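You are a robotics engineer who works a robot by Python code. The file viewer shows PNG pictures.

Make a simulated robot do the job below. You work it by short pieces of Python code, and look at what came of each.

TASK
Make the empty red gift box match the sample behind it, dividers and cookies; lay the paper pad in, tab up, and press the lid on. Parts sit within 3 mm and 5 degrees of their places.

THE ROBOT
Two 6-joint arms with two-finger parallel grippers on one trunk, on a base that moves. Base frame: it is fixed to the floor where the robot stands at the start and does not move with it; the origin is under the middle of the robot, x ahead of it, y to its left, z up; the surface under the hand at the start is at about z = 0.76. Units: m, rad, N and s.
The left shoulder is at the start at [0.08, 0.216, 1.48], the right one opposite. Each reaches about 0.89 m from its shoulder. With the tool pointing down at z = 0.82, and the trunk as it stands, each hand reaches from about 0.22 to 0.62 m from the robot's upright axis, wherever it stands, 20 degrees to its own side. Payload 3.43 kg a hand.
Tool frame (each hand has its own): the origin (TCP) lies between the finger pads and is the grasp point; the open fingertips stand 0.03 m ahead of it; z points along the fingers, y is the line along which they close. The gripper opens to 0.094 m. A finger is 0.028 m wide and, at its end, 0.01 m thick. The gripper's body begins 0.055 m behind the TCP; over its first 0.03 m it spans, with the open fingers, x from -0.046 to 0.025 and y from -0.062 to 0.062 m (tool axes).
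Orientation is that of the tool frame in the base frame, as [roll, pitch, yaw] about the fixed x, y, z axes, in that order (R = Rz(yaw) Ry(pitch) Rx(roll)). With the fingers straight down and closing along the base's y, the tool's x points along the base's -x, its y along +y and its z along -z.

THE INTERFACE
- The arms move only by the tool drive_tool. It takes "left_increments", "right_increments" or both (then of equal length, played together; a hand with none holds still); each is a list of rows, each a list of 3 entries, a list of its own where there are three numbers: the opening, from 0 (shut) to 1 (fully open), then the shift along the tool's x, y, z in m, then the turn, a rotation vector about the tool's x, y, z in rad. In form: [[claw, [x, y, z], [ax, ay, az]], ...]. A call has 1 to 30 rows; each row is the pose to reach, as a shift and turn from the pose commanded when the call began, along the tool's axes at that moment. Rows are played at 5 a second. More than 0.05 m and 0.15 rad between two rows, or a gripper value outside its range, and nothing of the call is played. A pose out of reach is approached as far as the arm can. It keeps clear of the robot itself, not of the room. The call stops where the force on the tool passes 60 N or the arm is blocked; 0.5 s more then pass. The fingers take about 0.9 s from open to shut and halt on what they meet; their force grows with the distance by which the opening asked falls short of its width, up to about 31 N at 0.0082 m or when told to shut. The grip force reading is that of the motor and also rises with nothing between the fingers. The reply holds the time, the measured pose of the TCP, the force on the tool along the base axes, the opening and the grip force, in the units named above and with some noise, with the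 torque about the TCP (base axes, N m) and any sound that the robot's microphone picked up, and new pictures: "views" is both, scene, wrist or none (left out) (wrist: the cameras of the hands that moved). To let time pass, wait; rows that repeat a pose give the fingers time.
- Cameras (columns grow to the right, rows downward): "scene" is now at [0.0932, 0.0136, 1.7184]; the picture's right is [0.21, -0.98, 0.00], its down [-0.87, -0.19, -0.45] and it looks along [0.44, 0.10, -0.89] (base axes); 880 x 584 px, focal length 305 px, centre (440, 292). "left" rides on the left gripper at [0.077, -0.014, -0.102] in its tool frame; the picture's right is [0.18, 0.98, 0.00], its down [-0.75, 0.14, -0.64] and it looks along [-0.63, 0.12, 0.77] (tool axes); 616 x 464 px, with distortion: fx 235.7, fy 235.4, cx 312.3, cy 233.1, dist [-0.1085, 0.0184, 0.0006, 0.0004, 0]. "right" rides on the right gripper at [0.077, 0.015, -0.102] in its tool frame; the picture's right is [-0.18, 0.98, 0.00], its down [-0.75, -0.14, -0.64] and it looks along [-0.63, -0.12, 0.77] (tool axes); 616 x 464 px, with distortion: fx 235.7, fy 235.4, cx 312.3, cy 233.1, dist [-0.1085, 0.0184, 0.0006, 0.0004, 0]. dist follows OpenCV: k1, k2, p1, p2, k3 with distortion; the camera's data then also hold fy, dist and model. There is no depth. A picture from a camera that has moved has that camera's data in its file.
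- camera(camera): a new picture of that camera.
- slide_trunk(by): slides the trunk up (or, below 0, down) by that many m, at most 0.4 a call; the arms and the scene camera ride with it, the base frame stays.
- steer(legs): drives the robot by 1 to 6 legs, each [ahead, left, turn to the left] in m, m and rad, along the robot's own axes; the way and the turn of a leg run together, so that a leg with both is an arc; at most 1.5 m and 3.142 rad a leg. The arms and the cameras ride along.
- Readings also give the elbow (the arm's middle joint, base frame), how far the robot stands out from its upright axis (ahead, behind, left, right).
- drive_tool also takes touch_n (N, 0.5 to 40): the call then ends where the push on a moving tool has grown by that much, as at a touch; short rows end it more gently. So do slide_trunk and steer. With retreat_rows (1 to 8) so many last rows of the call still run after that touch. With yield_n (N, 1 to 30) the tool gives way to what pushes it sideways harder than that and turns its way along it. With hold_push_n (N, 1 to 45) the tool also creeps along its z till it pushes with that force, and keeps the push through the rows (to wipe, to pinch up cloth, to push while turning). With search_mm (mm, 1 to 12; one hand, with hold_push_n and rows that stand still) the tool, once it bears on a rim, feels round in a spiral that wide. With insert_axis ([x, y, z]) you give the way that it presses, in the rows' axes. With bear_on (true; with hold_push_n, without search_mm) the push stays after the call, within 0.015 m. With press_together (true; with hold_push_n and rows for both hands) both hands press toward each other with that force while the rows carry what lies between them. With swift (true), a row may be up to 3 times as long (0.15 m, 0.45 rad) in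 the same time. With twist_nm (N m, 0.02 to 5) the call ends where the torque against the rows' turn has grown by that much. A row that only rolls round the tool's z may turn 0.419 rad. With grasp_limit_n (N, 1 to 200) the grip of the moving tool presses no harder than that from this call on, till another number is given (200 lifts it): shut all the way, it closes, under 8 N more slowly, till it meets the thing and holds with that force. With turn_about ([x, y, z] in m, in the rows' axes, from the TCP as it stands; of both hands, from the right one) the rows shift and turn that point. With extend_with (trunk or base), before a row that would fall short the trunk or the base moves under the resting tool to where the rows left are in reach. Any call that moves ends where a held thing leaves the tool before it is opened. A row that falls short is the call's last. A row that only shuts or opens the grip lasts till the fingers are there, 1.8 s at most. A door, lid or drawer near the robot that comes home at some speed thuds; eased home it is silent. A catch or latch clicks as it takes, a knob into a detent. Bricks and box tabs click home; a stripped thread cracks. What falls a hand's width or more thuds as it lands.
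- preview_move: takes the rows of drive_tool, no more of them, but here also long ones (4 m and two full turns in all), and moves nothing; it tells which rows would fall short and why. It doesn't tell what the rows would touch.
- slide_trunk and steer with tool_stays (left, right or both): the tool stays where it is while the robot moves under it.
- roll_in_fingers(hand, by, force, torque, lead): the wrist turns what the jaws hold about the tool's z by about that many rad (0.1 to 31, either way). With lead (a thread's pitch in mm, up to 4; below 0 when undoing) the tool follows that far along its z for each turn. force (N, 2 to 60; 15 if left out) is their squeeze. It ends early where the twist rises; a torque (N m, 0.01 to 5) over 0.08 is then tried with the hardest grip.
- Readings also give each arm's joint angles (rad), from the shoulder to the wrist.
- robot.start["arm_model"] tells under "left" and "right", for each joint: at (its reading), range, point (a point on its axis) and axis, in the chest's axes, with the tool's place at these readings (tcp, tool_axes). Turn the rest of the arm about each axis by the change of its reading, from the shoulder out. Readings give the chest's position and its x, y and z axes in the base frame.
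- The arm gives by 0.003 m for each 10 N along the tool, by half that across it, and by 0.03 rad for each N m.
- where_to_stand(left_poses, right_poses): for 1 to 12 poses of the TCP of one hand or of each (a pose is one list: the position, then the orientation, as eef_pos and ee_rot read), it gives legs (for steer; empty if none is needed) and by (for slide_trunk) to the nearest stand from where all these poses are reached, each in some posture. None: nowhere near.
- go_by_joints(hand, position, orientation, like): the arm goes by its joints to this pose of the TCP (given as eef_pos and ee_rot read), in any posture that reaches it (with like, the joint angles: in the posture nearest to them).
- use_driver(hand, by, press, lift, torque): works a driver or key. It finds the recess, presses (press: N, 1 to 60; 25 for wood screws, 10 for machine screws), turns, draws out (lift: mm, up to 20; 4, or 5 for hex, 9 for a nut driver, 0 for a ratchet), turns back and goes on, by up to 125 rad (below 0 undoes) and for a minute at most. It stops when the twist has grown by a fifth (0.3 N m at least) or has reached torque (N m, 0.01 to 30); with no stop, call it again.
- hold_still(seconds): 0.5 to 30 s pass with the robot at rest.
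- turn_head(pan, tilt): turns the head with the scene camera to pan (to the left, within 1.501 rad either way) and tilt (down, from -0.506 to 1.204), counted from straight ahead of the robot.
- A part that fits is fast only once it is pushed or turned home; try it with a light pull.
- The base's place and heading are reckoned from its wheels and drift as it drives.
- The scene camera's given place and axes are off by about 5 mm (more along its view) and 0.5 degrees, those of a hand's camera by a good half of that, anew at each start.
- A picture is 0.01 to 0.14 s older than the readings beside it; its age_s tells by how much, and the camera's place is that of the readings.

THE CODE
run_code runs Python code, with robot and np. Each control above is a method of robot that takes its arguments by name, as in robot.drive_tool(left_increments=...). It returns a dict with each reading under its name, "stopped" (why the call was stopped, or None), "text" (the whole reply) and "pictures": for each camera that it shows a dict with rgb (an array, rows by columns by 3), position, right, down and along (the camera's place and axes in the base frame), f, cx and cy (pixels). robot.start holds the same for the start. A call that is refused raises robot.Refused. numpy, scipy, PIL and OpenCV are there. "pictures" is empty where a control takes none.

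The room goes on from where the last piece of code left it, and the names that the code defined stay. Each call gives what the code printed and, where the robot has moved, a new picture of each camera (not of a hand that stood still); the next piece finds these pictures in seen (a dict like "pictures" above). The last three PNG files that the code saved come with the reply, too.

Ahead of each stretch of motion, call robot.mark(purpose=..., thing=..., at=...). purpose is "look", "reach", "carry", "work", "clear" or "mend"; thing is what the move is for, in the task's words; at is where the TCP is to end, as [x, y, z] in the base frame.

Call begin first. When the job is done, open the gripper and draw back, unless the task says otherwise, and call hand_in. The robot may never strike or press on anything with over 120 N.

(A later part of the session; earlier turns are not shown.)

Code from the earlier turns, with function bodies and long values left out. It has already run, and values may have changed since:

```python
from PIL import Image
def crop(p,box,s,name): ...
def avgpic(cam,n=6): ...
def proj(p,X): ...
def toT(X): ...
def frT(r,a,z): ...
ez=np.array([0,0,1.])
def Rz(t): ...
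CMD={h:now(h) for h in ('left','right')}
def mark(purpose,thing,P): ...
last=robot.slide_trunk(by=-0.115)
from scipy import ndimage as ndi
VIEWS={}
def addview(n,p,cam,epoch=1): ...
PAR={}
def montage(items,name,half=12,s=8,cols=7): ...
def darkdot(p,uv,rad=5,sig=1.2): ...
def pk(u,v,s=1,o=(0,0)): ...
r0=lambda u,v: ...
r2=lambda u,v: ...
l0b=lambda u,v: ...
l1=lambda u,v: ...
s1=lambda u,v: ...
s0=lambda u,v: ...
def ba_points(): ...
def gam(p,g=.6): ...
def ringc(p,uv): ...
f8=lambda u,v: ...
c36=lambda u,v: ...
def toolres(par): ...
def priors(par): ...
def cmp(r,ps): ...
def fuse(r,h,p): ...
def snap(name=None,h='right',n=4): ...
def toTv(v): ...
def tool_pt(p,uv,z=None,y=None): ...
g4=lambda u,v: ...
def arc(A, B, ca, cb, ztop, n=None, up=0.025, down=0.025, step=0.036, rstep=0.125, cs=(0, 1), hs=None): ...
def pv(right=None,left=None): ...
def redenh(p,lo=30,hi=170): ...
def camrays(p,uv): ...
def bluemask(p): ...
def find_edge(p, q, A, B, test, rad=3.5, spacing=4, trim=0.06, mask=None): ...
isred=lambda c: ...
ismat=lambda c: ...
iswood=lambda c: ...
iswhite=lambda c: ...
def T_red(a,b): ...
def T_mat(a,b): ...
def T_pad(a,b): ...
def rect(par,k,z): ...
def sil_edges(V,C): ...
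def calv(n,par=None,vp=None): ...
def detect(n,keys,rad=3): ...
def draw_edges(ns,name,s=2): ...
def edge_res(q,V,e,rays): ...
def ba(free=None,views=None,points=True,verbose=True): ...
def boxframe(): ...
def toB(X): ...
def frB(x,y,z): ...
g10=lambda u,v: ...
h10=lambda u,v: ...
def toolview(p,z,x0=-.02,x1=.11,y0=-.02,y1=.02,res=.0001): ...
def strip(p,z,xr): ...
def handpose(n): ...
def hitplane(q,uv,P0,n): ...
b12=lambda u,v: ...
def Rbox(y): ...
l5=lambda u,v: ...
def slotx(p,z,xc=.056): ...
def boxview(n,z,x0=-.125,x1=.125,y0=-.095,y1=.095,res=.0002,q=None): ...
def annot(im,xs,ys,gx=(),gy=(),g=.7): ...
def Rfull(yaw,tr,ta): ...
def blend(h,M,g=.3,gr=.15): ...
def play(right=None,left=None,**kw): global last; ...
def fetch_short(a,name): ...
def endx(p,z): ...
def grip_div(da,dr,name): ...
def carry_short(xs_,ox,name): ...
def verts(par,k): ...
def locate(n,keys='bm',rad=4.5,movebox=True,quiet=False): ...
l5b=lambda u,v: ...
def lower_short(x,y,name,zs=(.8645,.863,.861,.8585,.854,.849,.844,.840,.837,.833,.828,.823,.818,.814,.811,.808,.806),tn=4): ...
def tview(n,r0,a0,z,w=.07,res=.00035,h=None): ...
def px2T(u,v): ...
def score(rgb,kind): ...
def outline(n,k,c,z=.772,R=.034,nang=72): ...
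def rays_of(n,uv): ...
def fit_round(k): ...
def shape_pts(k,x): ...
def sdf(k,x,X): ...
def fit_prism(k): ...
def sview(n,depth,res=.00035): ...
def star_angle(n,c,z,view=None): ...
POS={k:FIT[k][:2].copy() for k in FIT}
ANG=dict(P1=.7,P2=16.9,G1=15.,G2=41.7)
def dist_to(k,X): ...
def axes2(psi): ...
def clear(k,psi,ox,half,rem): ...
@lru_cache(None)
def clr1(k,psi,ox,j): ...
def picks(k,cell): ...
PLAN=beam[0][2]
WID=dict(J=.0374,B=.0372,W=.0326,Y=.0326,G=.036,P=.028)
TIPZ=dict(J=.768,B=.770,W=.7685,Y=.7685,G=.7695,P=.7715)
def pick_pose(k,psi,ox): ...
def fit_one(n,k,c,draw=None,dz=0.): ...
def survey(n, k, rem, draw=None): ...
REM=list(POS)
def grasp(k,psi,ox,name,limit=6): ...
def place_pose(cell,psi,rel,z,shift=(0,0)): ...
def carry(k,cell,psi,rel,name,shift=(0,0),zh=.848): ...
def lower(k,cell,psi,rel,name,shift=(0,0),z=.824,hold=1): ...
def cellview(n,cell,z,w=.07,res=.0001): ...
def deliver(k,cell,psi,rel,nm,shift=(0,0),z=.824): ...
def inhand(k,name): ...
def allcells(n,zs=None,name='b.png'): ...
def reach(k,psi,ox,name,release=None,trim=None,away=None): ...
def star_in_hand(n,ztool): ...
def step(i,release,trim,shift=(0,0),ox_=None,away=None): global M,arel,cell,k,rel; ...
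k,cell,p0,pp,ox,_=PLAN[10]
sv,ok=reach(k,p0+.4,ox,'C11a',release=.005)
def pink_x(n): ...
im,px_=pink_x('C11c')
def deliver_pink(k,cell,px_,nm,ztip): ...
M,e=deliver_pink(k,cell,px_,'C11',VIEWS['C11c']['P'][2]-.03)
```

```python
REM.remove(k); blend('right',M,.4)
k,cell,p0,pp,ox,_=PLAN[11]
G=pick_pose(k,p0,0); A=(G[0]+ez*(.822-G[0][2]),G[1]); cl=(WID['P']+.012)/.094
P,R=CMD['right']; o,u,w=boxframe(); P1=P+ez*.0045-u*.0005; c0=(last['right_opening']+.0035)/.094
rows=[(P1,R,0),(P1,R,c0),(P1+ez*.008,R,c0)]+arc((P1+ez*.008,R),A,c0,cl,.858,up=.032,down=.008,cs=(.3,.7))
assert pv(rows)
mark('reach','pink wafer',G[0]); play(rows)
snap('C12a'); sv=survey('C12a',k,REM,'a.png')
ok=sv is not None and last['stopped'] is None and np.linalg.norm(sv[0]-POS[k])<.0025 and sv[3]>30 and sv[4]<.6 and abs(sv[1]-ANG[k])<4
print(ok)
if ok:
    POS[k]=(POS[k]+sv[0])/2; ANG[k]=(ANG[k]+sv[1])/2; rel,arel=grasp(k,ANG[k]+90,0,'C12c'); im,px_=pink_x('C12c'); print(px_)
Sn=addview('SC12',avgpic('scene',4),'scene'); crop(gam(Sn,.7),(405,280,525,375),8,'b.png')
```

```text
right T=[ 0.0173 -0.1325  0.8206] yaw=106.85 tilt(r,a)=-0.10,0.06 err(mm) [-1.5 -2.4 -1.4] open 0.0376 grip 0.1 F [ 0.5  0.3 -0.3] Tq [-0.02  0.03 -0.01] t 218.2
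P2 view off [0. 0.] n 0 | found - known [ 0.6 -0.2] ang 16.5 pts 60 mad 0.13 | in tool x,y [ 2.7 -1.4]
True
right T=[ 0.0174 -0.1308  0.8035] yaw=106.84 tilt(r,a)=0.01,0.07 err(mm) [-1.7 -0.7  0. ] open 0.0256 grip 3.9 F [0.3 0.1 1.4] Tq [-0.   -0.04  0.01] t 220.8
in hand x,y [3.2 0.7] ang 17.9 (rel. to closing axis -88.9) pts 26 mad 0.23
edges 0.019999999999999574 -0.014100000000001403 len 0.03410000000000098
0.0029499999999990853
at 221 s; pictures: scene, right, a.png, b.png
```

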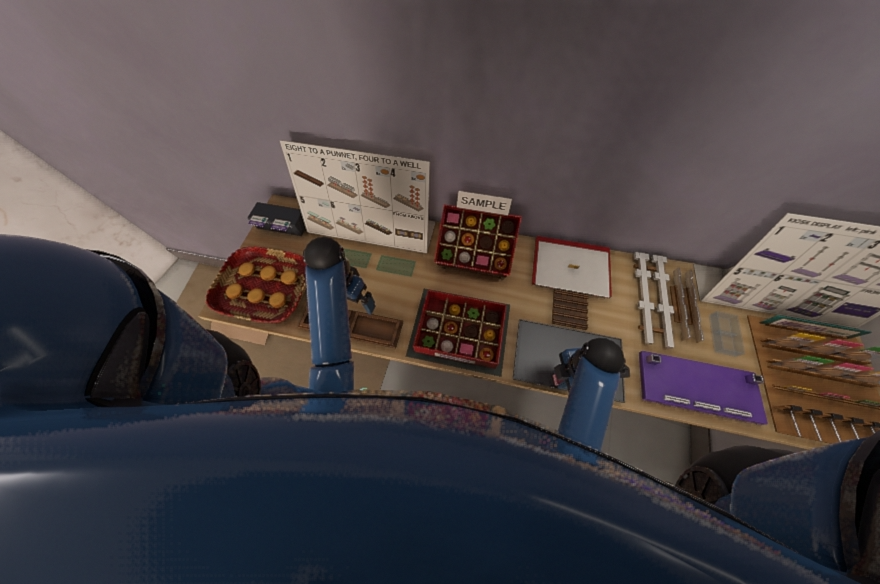

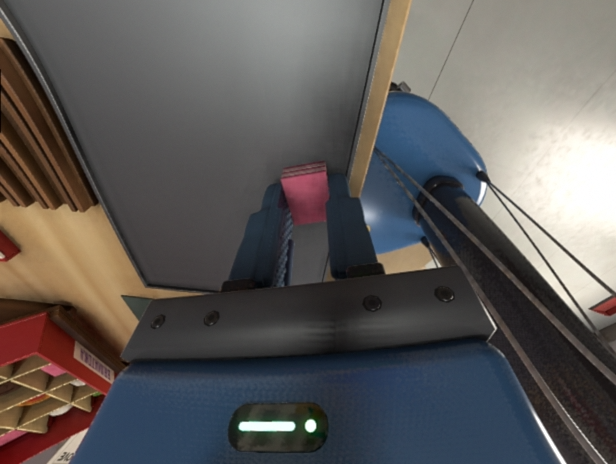

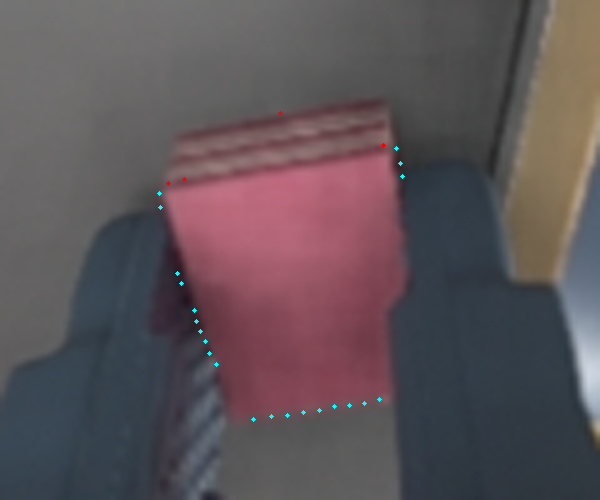

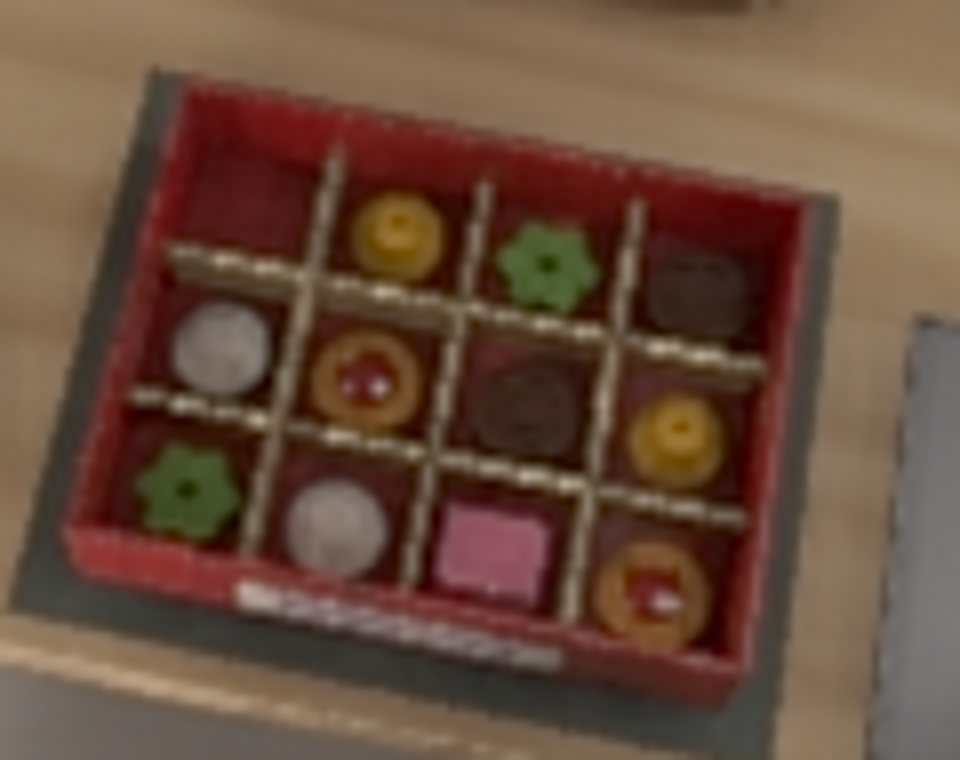

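```python
Lq=snap('LC12','left',4)
for _ in range(3): locate('LC12',quiet=True)
print(PAR['br'],PAR['ba'],PAR['bt'])
rel=np.array([px_,.0002,0]); M=carry(k,cell,90,rel,'C12d',shift=(0,-.0004))
assert last['stopped'] is None and abs(last['right_opening']-.026)<.003
print(PAR['br'],PAR['ba'],PAR['bt'])
blend('right',M,.35)
M,e=lower(k,cell,90,rel,'C12e',shift=(0,-.0004),z=.819,hold=1)
crop(gam(VIEWS['C12e'],.6),(180,80,440,290),3.5,'a.png'); allcells('C12d',.7785)
```

```text
box xyz [-0.2932 -0.0123  0.8841] yaw rel -11.37 | cmd [-0.2929 -0.012   0.8848] -11.39 T=[-0.5622 -0.0589  0.8841] yaw=-11.69 tilt(r,a)=0.22,0.24
  box xyz [-0.2932 -0.0124  0.8841] yaw rel -11.34 | cmd [-0.293  -0.0121  0.8848] -11.35 T=[-0.5622 -0.0589  0.8841] yaw=-11.70 tilt(r,a)=0.22,0.25
  box xyz [-0.2932 -0.0125  0.884 ] yaw rel -11.33 | cmd [-0.293  -0.0122  0.8848] -11.34 T=[-0.5621 -0.0589  0.884 ] yaw=-11.70 tilt(r,a)=0.22,0.25
-0.2688676073942309 -0.04828775562967816 -0.006570251928885042
right T=[-0.356   0.0079  0.8493] yaw=89.61 tilt(r,a)=0.10,-0.11 err(mm) [-0.6 -0.2  1.3] open 0.0256 grip 3.2 F [ 0.6  0.2 -0.2] Tq [0.01 0.01 0.01] t 224.5
  box xyz [-0.0884  0.0551  0.8492] yaw rel 90.25 | cmd [-0.0875  0.0554  0.848 ] 90.24 T=[-0.3563  0.0078  0.8492] yaw=89.63 tilt(r,a)=0.09,-0.11
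  cookie over [-1.4 -1.2]
-0.26850550159334413 -0.0482153436053366 -0.010740470426895066
right T=[-0.3547  0.0089  0.8189] yaw=89.25 tilt(r,a)=-0.00,0.02 err(mm) [ 0.2  0.4 -0.1] open 0.0256 grip 3.6 F [ 0.7 -0.1 -1.3] Tq [-0.02 -0.02 -0.01] t 226.1
  box xyz [-0.087   0.0562  0.8186] yaw rel 89.81 | cmd [-0.0871  0.056   0.819 ] 89.95 T=[-0.3548  0.0087  0.8186] yaw=89.24 tilt(r,a)=-0.00,0.01
  cookie over [-0.1 -0. ]
at 226 s; pictures: scene, right, a.png, b.png
```

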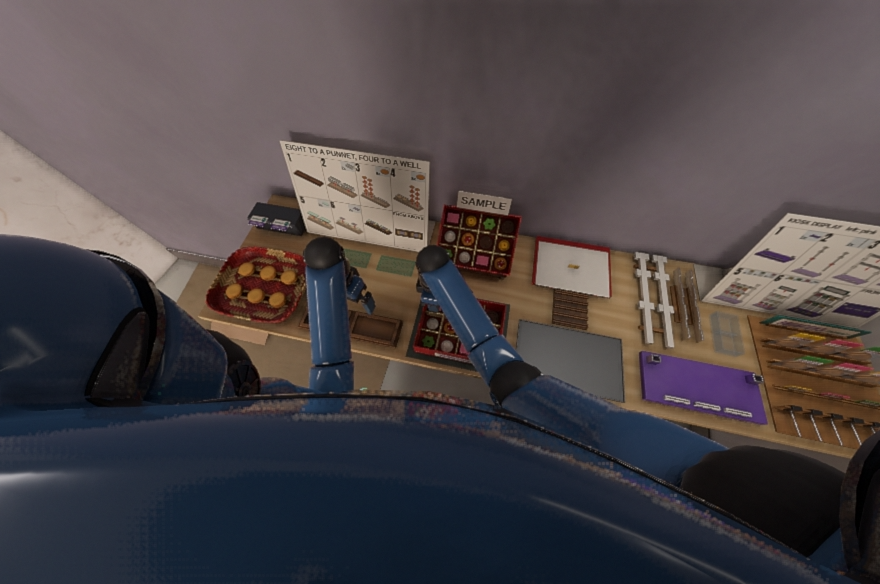

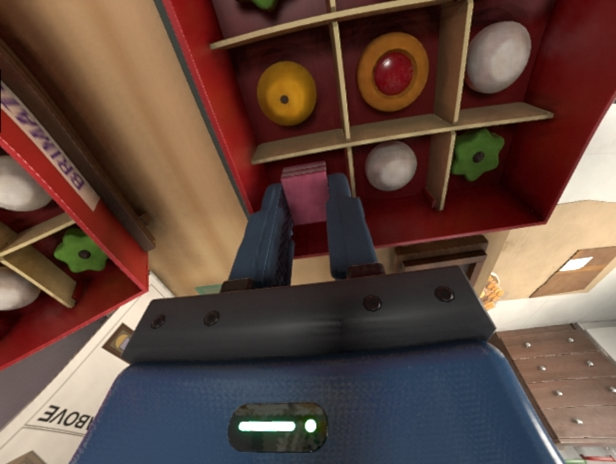

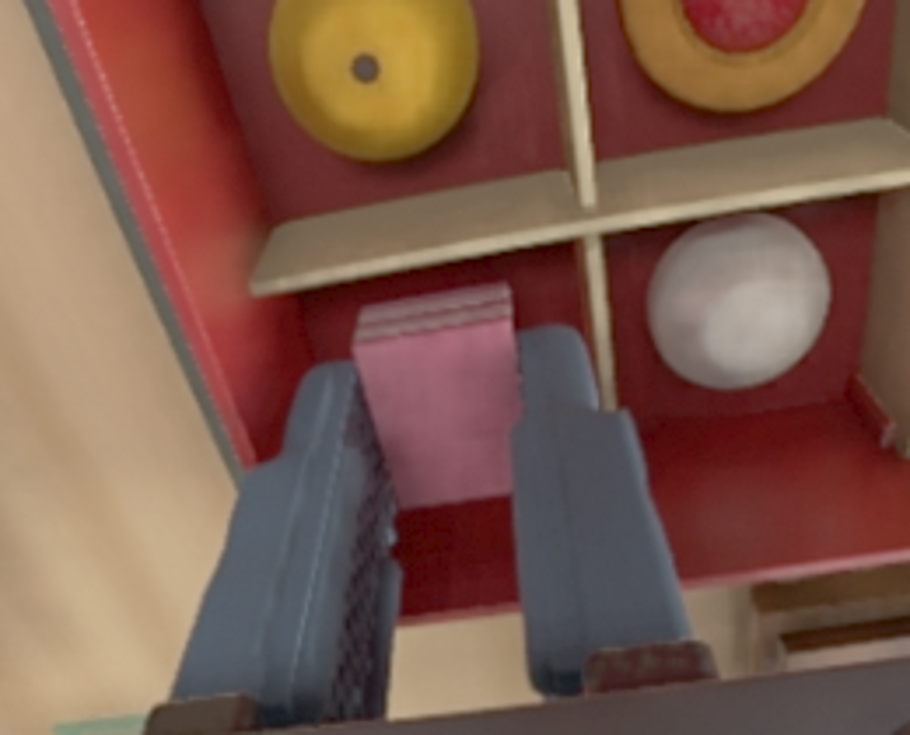

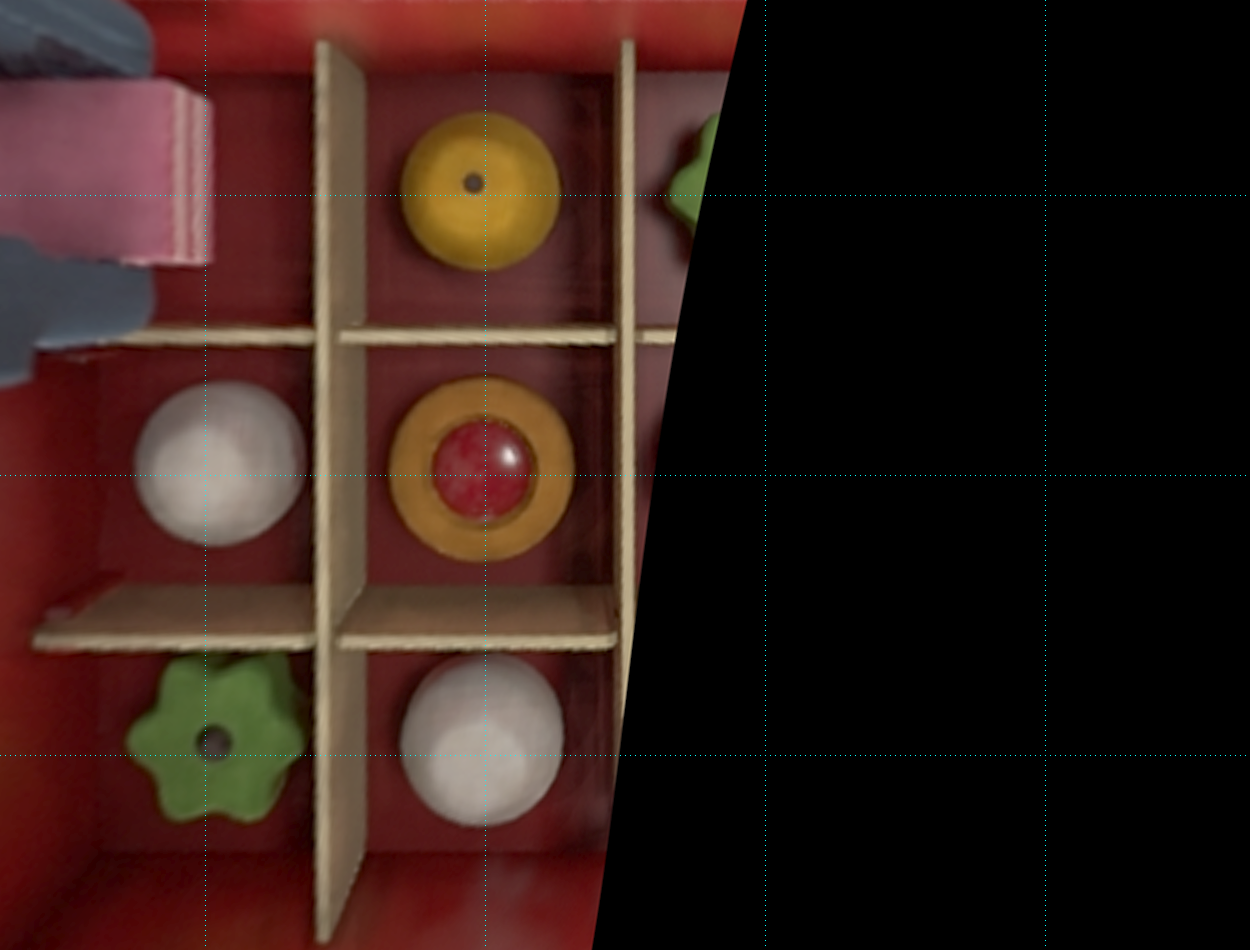

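```python
import inspect
P,R=CMD['right']
c=(0.0256+0.0035)/0.094
up=P+np.array([0,0,0.872-P[2]])
mark('clear','pink wafer cookie',up)
r=play(right=[(P,R,c)]*3)
print(r['right_opening'],r['right_wrist_force'],r['stopped'])
rows=[(P+np.array([0,0,d]),R,c) for d in (0.005,0.016,0.032,0.046,0.872-P[2])]
print(pv(right=rows))
r=play(right=rows)
print(r['right_opening'],r['right_wrist_force'],r['stopped'],toT(np.array(r['right_eef_pos'])))
REM.remove('P2')
snap('C12f')
Sn=avgpic('scene',6); addview('SC12f',Sn,'scene')
crop(gam(Sn,.7),(405,280,525,375),8,'a.png')
```

```text
right T=[-0.3549  0.009   0.8187] yaw=89.25 tilt(r,a)=0.01,0.01 err(mm) [-0.   0.5 -0.3] open 0.0286 grip 0.1 F [-0.4  0.2 -0.3] Tq [-0.03 -0.02 -0.01] t 226.9
{'right_mean force': [-0.27, 0.02, -0.14]}
0.0286 [0.3, 0.3, -0.3] None
True
right T=[-0.3531  0.0109  0.8734] yaw=89.21 tilt(r,a)=-0.02,-0.01 err(mm) [1.7 2.4 1.4] open 0.0286 grip 0.0 F [0.1 0.9 0.8] Tq [ 0.03  0.   -0.01] t 228.3
0.0286 [0.8, -0.4, 0.8] None [-0.3538  0.0108  0.8734]
at 228 s; pictures: scene, right, a.png
```

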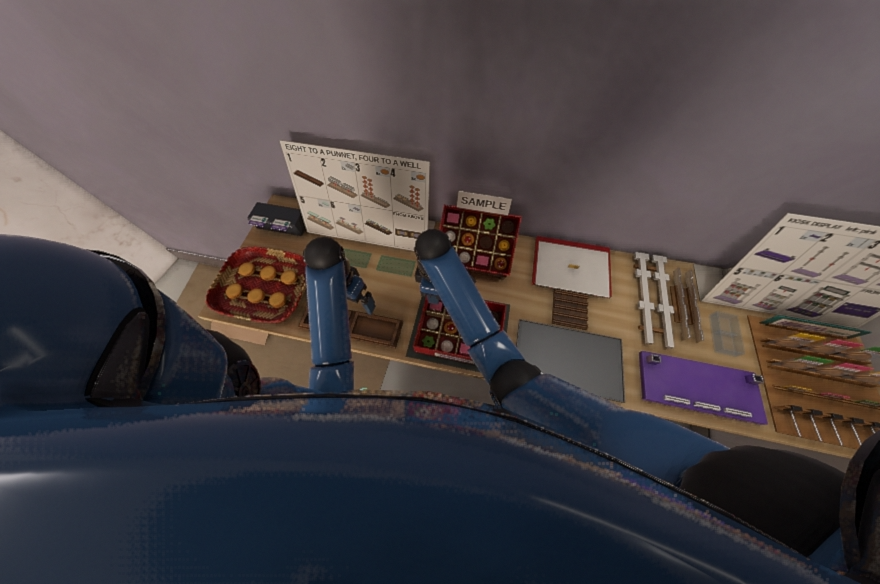

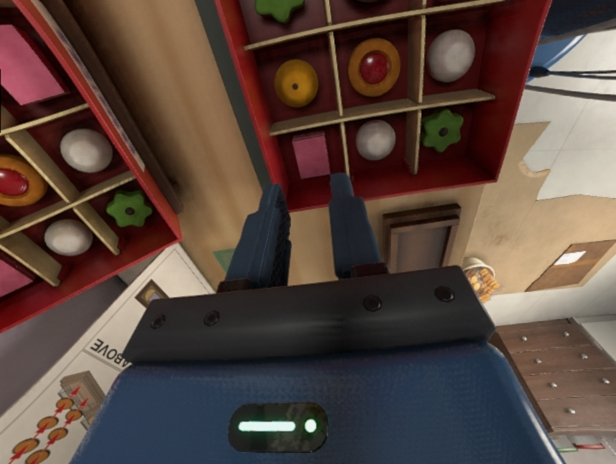

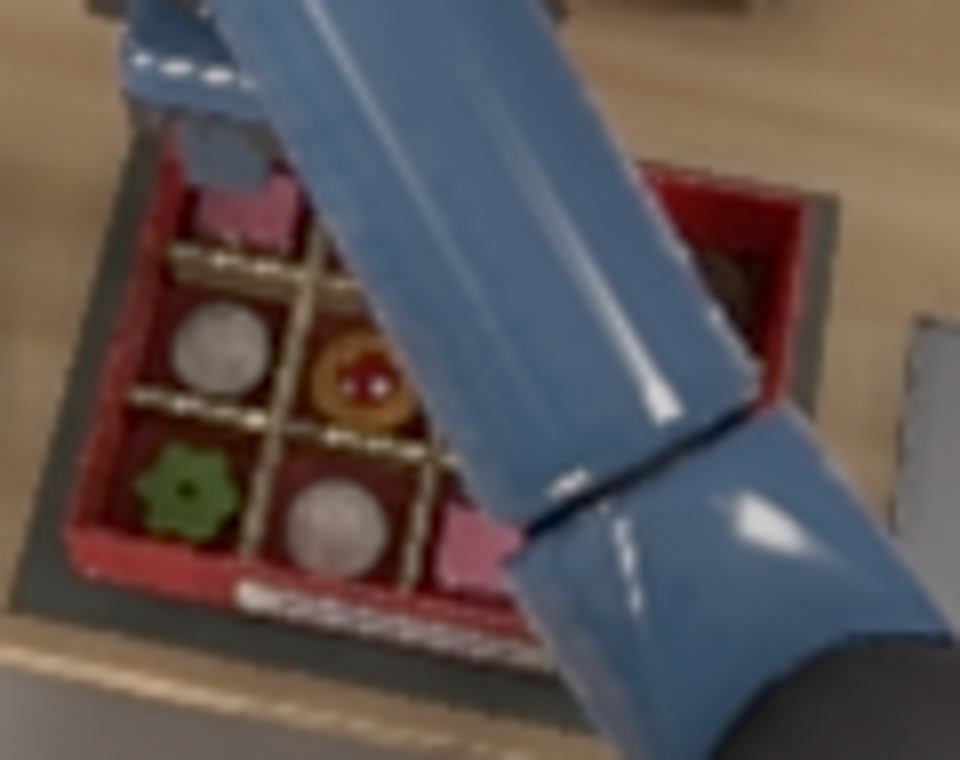

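```python
print(locate('C12f'))
print(PAR['br'],PAR['ba'],PAR['bt'])
import dis
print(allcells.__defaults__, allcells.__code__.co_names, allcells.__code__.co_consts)
allcells('C12f',name='b.png')
snap('LC12f','left',n=6)
print(locate('LC12f'))
print(PAR['br'],PAR['ba'],PAR['bt'])
allcells('LC12f',name='c.png')
```

```text
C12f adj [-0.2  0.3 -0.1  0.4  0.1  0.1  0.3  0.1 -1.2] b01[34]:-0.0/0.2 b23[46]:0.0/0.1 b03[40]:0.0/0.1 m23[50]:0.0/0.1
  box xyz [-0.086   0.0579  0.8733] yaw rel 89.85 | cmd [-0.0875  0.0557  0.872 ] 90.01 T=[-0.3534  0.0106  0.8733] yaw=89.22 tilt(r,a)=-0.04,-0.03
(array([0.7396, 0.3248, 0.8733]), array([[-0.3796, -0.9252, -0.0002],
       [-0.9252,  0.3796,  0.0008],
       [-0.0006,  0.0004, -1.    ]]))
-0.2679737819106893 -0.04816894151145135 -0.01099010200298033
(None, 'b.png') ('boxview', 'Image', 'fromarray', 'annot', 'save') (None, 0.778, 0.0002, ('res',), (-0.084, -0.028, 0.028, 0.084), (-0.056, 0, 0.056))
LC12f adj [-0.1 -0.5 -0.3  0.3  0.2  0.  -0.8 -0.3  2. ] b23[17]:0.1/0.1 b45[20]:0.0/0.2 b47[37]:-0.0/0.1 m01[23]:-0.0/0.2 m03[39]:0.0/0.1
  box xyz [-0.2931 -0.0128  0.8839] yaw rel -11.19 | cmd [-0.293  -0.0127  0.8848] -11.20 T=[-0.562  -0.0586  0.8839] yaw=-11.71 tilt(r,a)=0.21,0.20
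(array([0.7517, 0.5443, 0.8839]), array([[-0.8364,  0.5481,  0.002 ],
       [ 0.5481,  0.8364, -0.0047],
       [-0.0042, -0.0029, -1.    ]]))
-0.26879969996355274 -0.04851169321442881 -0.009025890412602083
at 228 s; pictures: b.png, c.png
```

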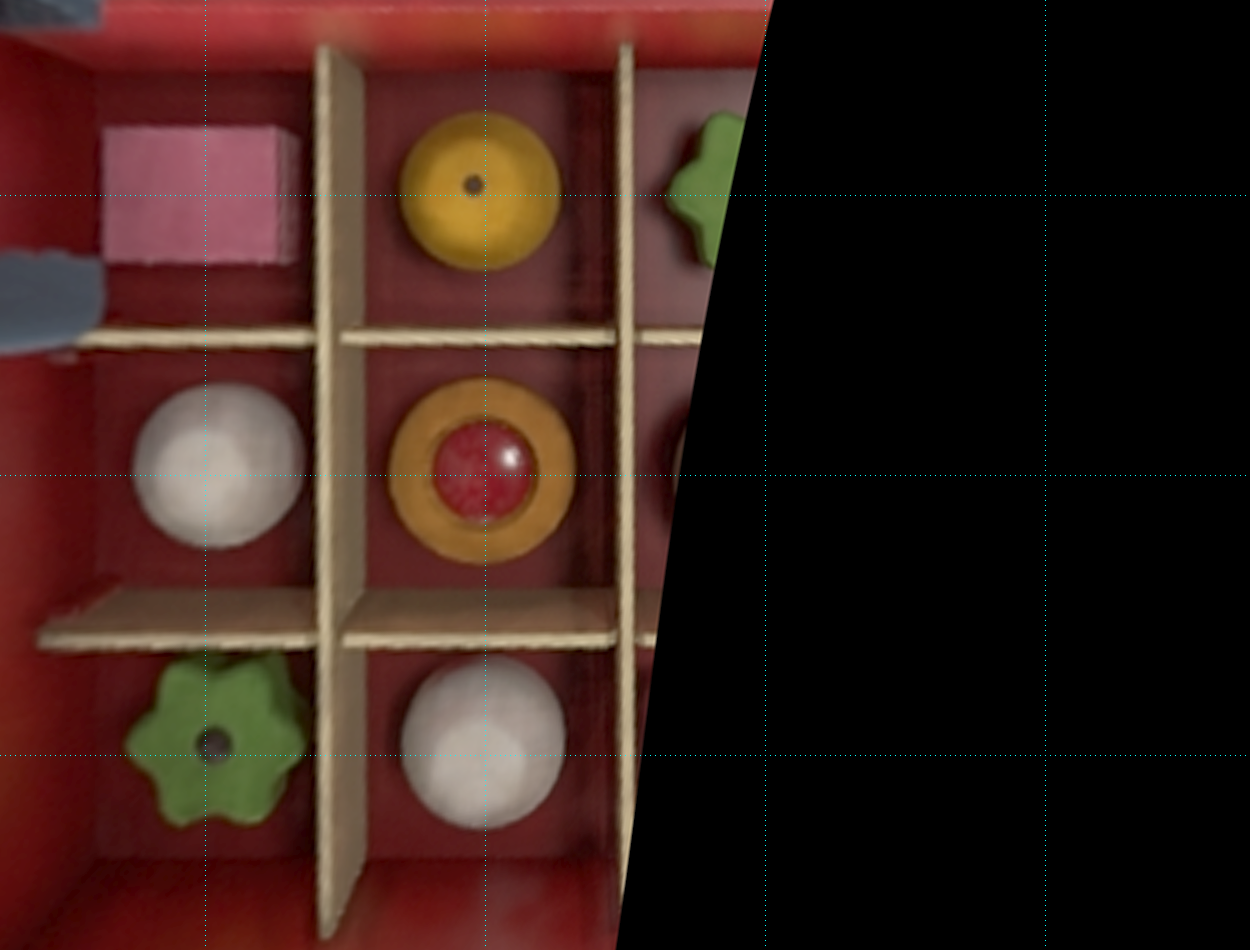

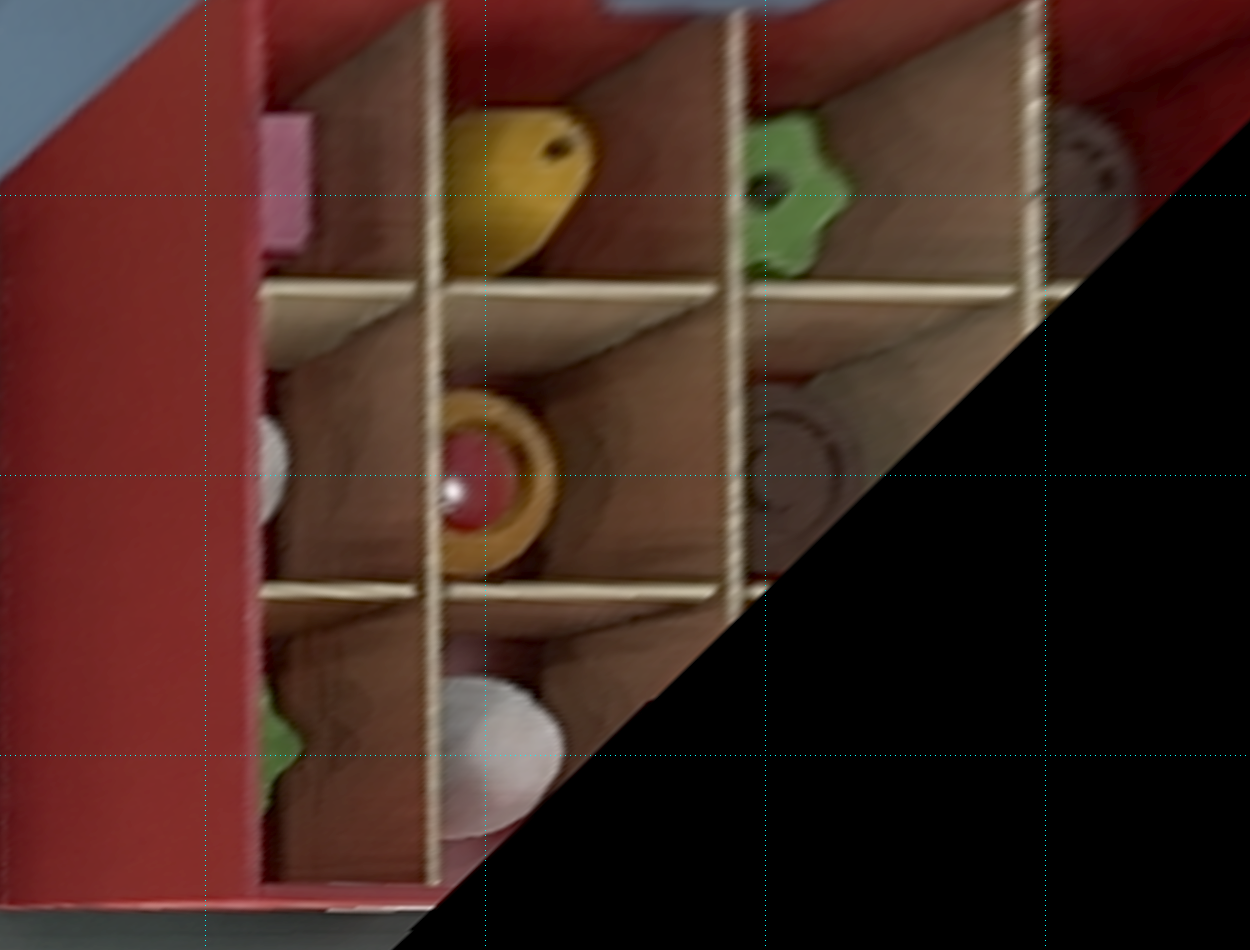

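```python
from PIL import Image, ImageDraw
import io,contextlib
keep={k:PAR[k] for k in ('br','ba','bt')}
BOXP={}
names=[n for n in VIEWS if n[0]=='C' and int(''.join(ch for ch in n if ch.isdigit()))>=6]
ims=[]
for n in names:
    try:
        with contextlib.redirect_stdout(io.StringIO()):
            if n[-1] in 'def': locate(n)
            else: continue
    except Exception as e:
        print(n,'fail',e); continue
    BOXP[n]={k:PAR[k] for k in ('br','ba','bt')}
    im=boxview(n,0.778,-0.114,-0.054,-0.086,-0.026,0.0002)
    im=Image.fromarray(np.asarray(im).astype(np.uint8)); d=ImageDraw.Draw(im); d.text((2,2),n,fill=(255,255,255))
    d.line([(150,0),(150,300)],fill=(255,255,255)); d.line([(0,150),(300,150)],fill=(255,255,255))
    ims.append(im)
    print(n,{k:round(v,5) for k,v in BOXP[n].items()})
W=Image.new('RGB',(300*5,300*((len(ims)+4)//5)))
for i,im in enumerate(ims): W.paste(im,(300*(i%5),300*(i//5)))
W.save('a.png')
PAR.update(keep)
```

```text
Traceback (most recent call last):
  File "code102", line 17, in <module>
    im=Image.fromarray(np.asarray(im).astype(np.uint8)); d=ImageDraw.Draw(im); d.text((2,2),n,fill=(255,255,255))
                       ~~~~~~~~~~^^^^
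ValueError: setting an array element with a sequence. The requested array has an inhomogeneous shape after 2 dimensions. The detected shape was (3, 300) + inhomogeneous part.
at 228 s; pictures: none, as the robot has not moved
```

```python
PAR.update(keep)
BOXP={}
ims=[]
for n in names:
    if n[-1] not in 'def': continue
    try:
        with contextlib.redirect_stdout(io.StringIO()):
            locate(n)
    except Exception as e:
        print(n,'fail',e); continue
    BOXP[n]={k:PAR[k] for k in ('br','ba','bt')}
    im=boxview(n,0.778,-0.114,-0.054,-0.086,-0.026,0.0002)[0]
    im=Image.fromarray(np.asarray(im).astype(np.uint8)); d=ImageDraw.Draw(im); d.text((2,2),n,fill=(255,255,255))
    d.line([(150,0),(150,300)],fill=(255,255,255)); d.line([(0,150),(300,150)],fill=(255,255,255))
    ims.append(im)
    print(n,{k:round(v,5) for k,v in BOXP[n].items()})
W=Image.new('RGB',(300*5,300*((len(ims)+4)//5)))
for i,im in enumerate(ims): W.paste(im,(300*(i%5),300*(i//5)))
W.save('a.png')
PAR.update(keep)
```

```text
C6d {'br': -0.26955, 'ba': -0.04648, 'bt': -0.00751}
C6e {'br': -0.26973, 'ba': -0.04667, 'bt': -0.00791}
C7d {'br': -0.2698, 'ba': -0.04602, 'bt': -0.0093}
C7e {'br': -0.26969, 'ba': -0.04595, 'bt': -0.00885}
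C8d {'br': -0.2697, 'ba': -0.04652, 'bt': -0.00797}
C8e {'br': -0.26933, 'ba': -0.04648, 'bt': -0.00676}
C9d {'br': -0.26956, 'ba': -0.04633, 'bt': -0.0052}
C9e {'br': -0.26961, 'ba': -0.04623, 'bt': -0.00535}
C10d {'br': -0.27002, 'ba': -0.04633, 'bt': -0.00697}
C10e {'br': -0.27007, 'ba': -0.04651, 'bt': -0.0069}
C11d {'br': -0.26979, 'ba': -0.04659, 'bt': -0.006}
C11e {'br': -0.26979, 'ba': -0.04659, 'bt': -0.00543}
C12d {'br': -0.26881, 'ba': -0.04818, 'bt': -0.01045}
C12e {'br': -0.26843, 'ba': -0.04829, 'bt': -0.00965}
C12f {'br': -0.26803, 'ba': -0.04817, 'bt': -0.01091}
at 228 s; pictures: a.png
```

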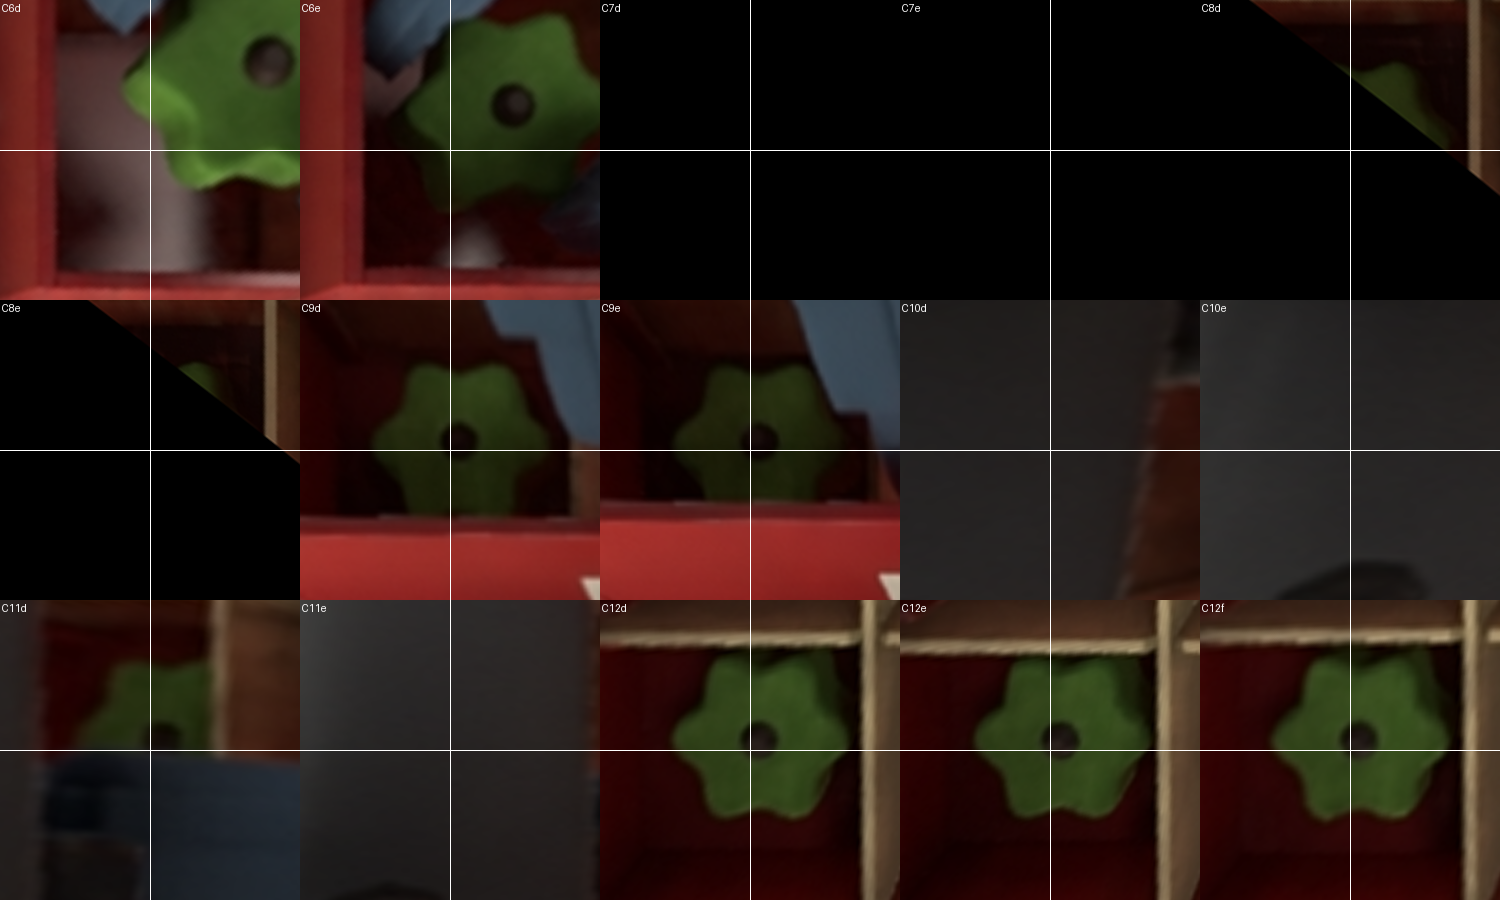

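```python
def prof(n,z,axis,lo,hi,c0,c1,res=0.0001):
    PAR.update(BOXP[n])
    if axis=='x': im=boxview(n,z,lo,hi,c0,c1,res)[0].astype(float); pr=im.mean(0); s=lo+np.arange(len(pr))*res
    else: im=boxview(n,z,c0,c1,lo,hi,res)[0].astype(float); pr=im.mean(1); s=hi-np.arange(len(pr))*res
    return s,pr
def ridge(n,z,axis,c,c0,c1):
    s,pr=prof(n,z,axis,c-0.005,c+0.005,c0,c1)
    g=pr[:,1]; i=g.argmax(); 
    if g.max()<5: return None
    d=np.gradient(g); a=d[:i+1].argmax(); b=i+d[i:].argmin()
    return round((s[a]+s[b])/2*1000,2),round(abs(s[a]-s[b])*1000,2)
for n in ['C7d','C7e','C8d','C8e','C9d','C9e','C10d','C10e','C11d','C11e','C12d','C12e','C12f']:
    out=[]
    for c in (-0.056,0,0.056): out.append(ridge(n,0.792,'x',c,-0.012,0.012))
    for c in (-0.028,0.028): out.append(ridge(n,0.792,'y',c,-0.04,-0.016))
    print(n,out)
PAR.update(keep)
v=VIEWS['C12f']; print(type(v), list(v.keys()) if hasattr(v,'keys') else len(v))
PAR.update(BOXP['C12f'])
Image.fromarray(boxview('C12f',0.792,res=0.0002)[0].astype(np.uint8)).save('a.png')
```

```text
C7d [None, (np.float64(0.0), np.float64(2.2)), (np.float64(55.3), np.float64(2.0)), None, (np.float64(28.45), np.float64(2.3))]
C7e [None, (np.float64(-0.15), np.float64(2.1)), (np.float64(55.1), np.float64(2.0)), None, (np.float64(28.4), np.float64(2.2))]
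C8d [(np.float64(-56.6), np.float64(2.2)), (np.float64(-0.2), np.float64(2.2)), (np.float64(57.45), np.float64(6.9)), (np.float64(-27.5), np.float64(2.2)), (np.float64(28.45), np.float64(2.3))]
C8e [(np.float64(-56.55), np.float64(2.1)), (np.float64(-2.0), np.float64(6.0)), (np.float64(54.9), np.float64(2.2)), (np.float64(-27.5), np.float64(2.2)), (np.float64(28.35), np.float64(2.3))]
C9d [(np.float64(-55.95), np.float64(9.5)), (np.float64(4.25), np.float64(1.3)), (np.float64(55.35), np.float64(2.3)), (np.float64(-31.5), np.float64(3.0)), (np.float64(28.55), np.float64(2.9))]
C9e [(np.float64(-56.05), np.float64(9.9)), (np.float64(-4.65), np.float64(0.7)), (np.float64(55.35), np.float64(2.3)), (np.float64(-27.8), np.float64(2.4)), (np.float64(28.15), np.float64(2.7))]
C10d [(np.float64(-55.25), np.float64(4.1)), (np.float64(0.75), np.float64(2.3)), (np.float64(59.55), np.float64(2.7)), (np.float64(-32.85), np.float64(0.3)), (np.float64(28.5), np.float64(2.6))]
C10e [(np.float64(-55.25), np.float64(5.3)), (np.float64(0.65), np.float64(2.7)), (np.float64(56.0), np.float64(2.4)), (np.float64(-29.65), np.float64(6.7)), (np.float64(33.0), np.float64(0.0))]
C11d [(np.float64(-55.85), np.float64(9.5)), (np.float64(0.55), np.float64(2.3)), (np.float64(55.65), np.float64(2.3)), (np.float64(-31.5), np.float64(3.0)), (np.float64(28.6), np.float64(2.4))]
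C11e [(np.float64(-57.7), np.float64(6.2)), (np.float64(0.8), np.float64(2.4)), (np.float64(55.8), np.float64(2.2)), (np.float64(-30.15), np.float64(5.5)), (np.float64(28.45), np.float64(2.3))]
C12d [(np.float64(-56.45), np.float64(2.1)), (np.float64(-0.25), np.float64(2.1)), None, (np.float64(-27.7), np.float64(2.2)), (np.float64(28.55), np.float64(2.1))]
C12e [(np.float64(-56.3), np.float64(2.2)), (np.float64(-0.2), np.float64(2.0)), None, (np.float64(-27.65), np.float64(2.1)), (np.float64(28.5), np.float64(2.2))]
C12f [(np.float64(-56.5), np.float64(2.2)), (np.float64(-0.35), np.float64(2.1)), None, (np.float64(-27.7), np.float64(2.2)), (np.float64(28.6), np.float64(2.2))]
<class 'dict'> ['position', 'right', 'down', 'along', 'f', 'cx', 'cy', 'fy', 'dist', 'model', 'age_s', 'rgb', 'cam', 'epoch', 'P', 'R', 'open']
at 228 s; pictures: a.png
```

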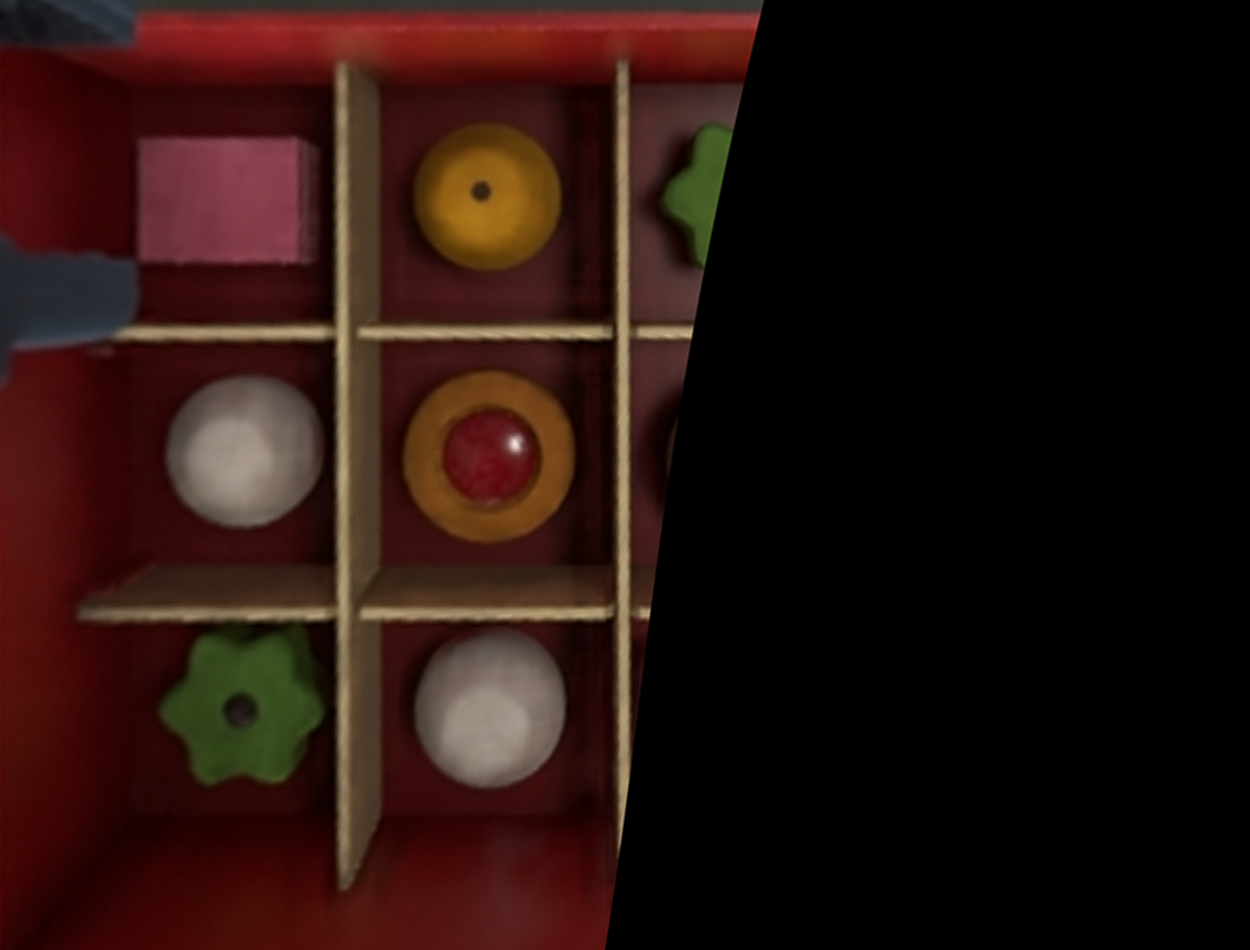

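```python
def campos(n):
    PAR.update(BOXP[n]); q=calv(n); return toB(np.array(q['position']))
def montage(cx,cy,z,ns,file,w=0.03):
    ims=[]
    for n in ns:
        PAR.update(BOXP[n])
        im=boxview(n,z,cx-w,cx+w,cy-w,cy+w,0.0002)[0].astype(float)
        im=(255*(im/255)**.7).astype(np.uint8)
        im=Image.fromarray(im); d=ImageDraw.Draw(im); d.text((2,2),n+' '+str(np.round(campos(n)*1000).astype(int)),fill=(255,255,255))
        N=im.size[0]
        for k in range(0,N,4): d.point([(N//2,k),(k,N//2)],fill=(0,255,255))
        ims.append(im)
    W=Image.new('RGB',(N*5,N*((len(ims)+4)//5)))
    for i,im in enumerate(ims): W.paste(im,(N*(i%5),N*(i//5)))
    W.save(file)
for n in ['C4d','C4e','C5d','C5e']:
    with contextlib.redirect_stdout(io.StringIO()): locate(n)
    BOXP[n]={k:PAR[k] for k in ('br','ba','bt')}
montage(-0.084,0,0.772,list(BOXP.keys()),'a.png')
PAR.update(keep)
```

```text
at 228 s; pictures: a.png
```

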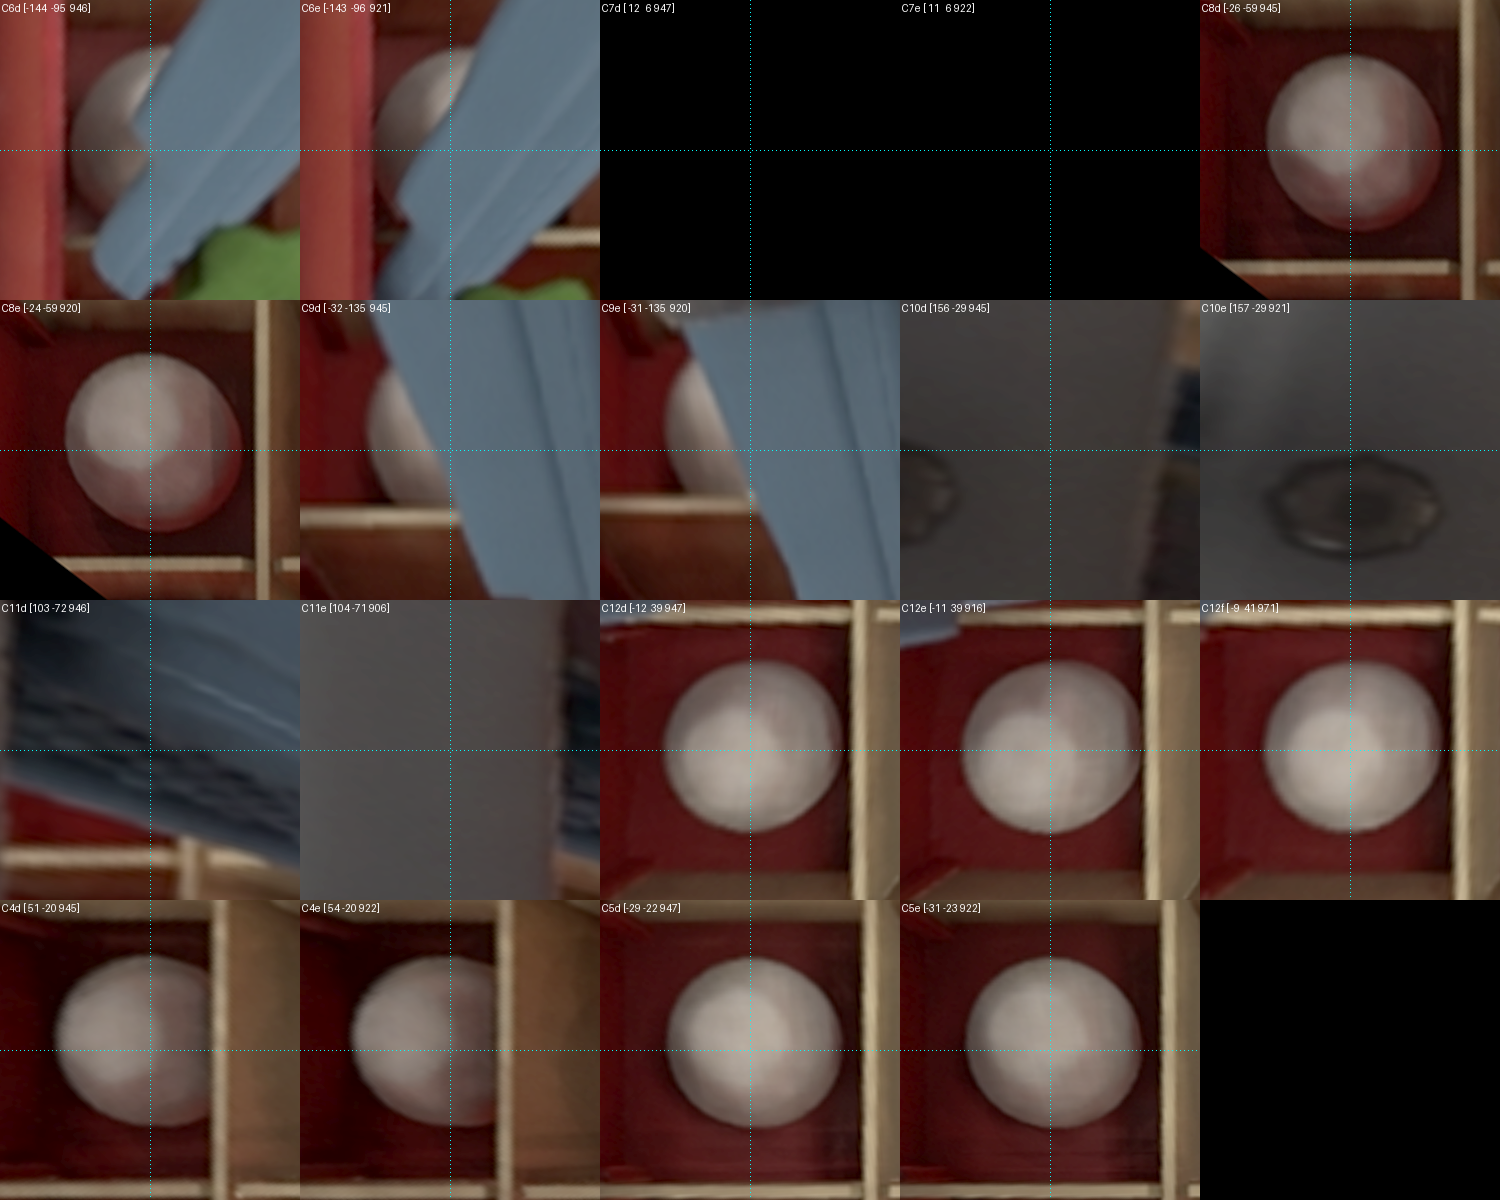

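```python
def cropat(n,r,a,z,w,h,sc):
    q=calv(n); uv=np.array(proj(q,frT(r,a,z))).ravel()
    im=Image.fromarray(gam(VIEWS[n],.8)['rgb'].astype(np.uint8))
    box=(int(uv[0]-w),int(uv[1]-h),int(uv[0]+w),int(uv[1]+h))
    im=im.crop(box).resize((2*w*sc,2*h*sc),Image.BICUBIC); ImageDraw.Draw(im).text((3,3),n+str(box)+str(np.round(toT(np.array(q['position'])),3)),fill=(0,255,255))
    return im
ims=[cropat(n,0.042,0.22,0.775,125,80,3) for n in ['R3','R13','R20','R24','C3a','C11c']]
W=Image.new('RGB',(1500,1440))
for i,im in enumerate(ims): W.paste(im,(750*(i%2),480*(i//2)))
W.save('a.png')
crop(gam(Sn,.8),(520,225,630,310),10,'b.png')
```

```text
at 228 s; pictures: a.png, b.png
```

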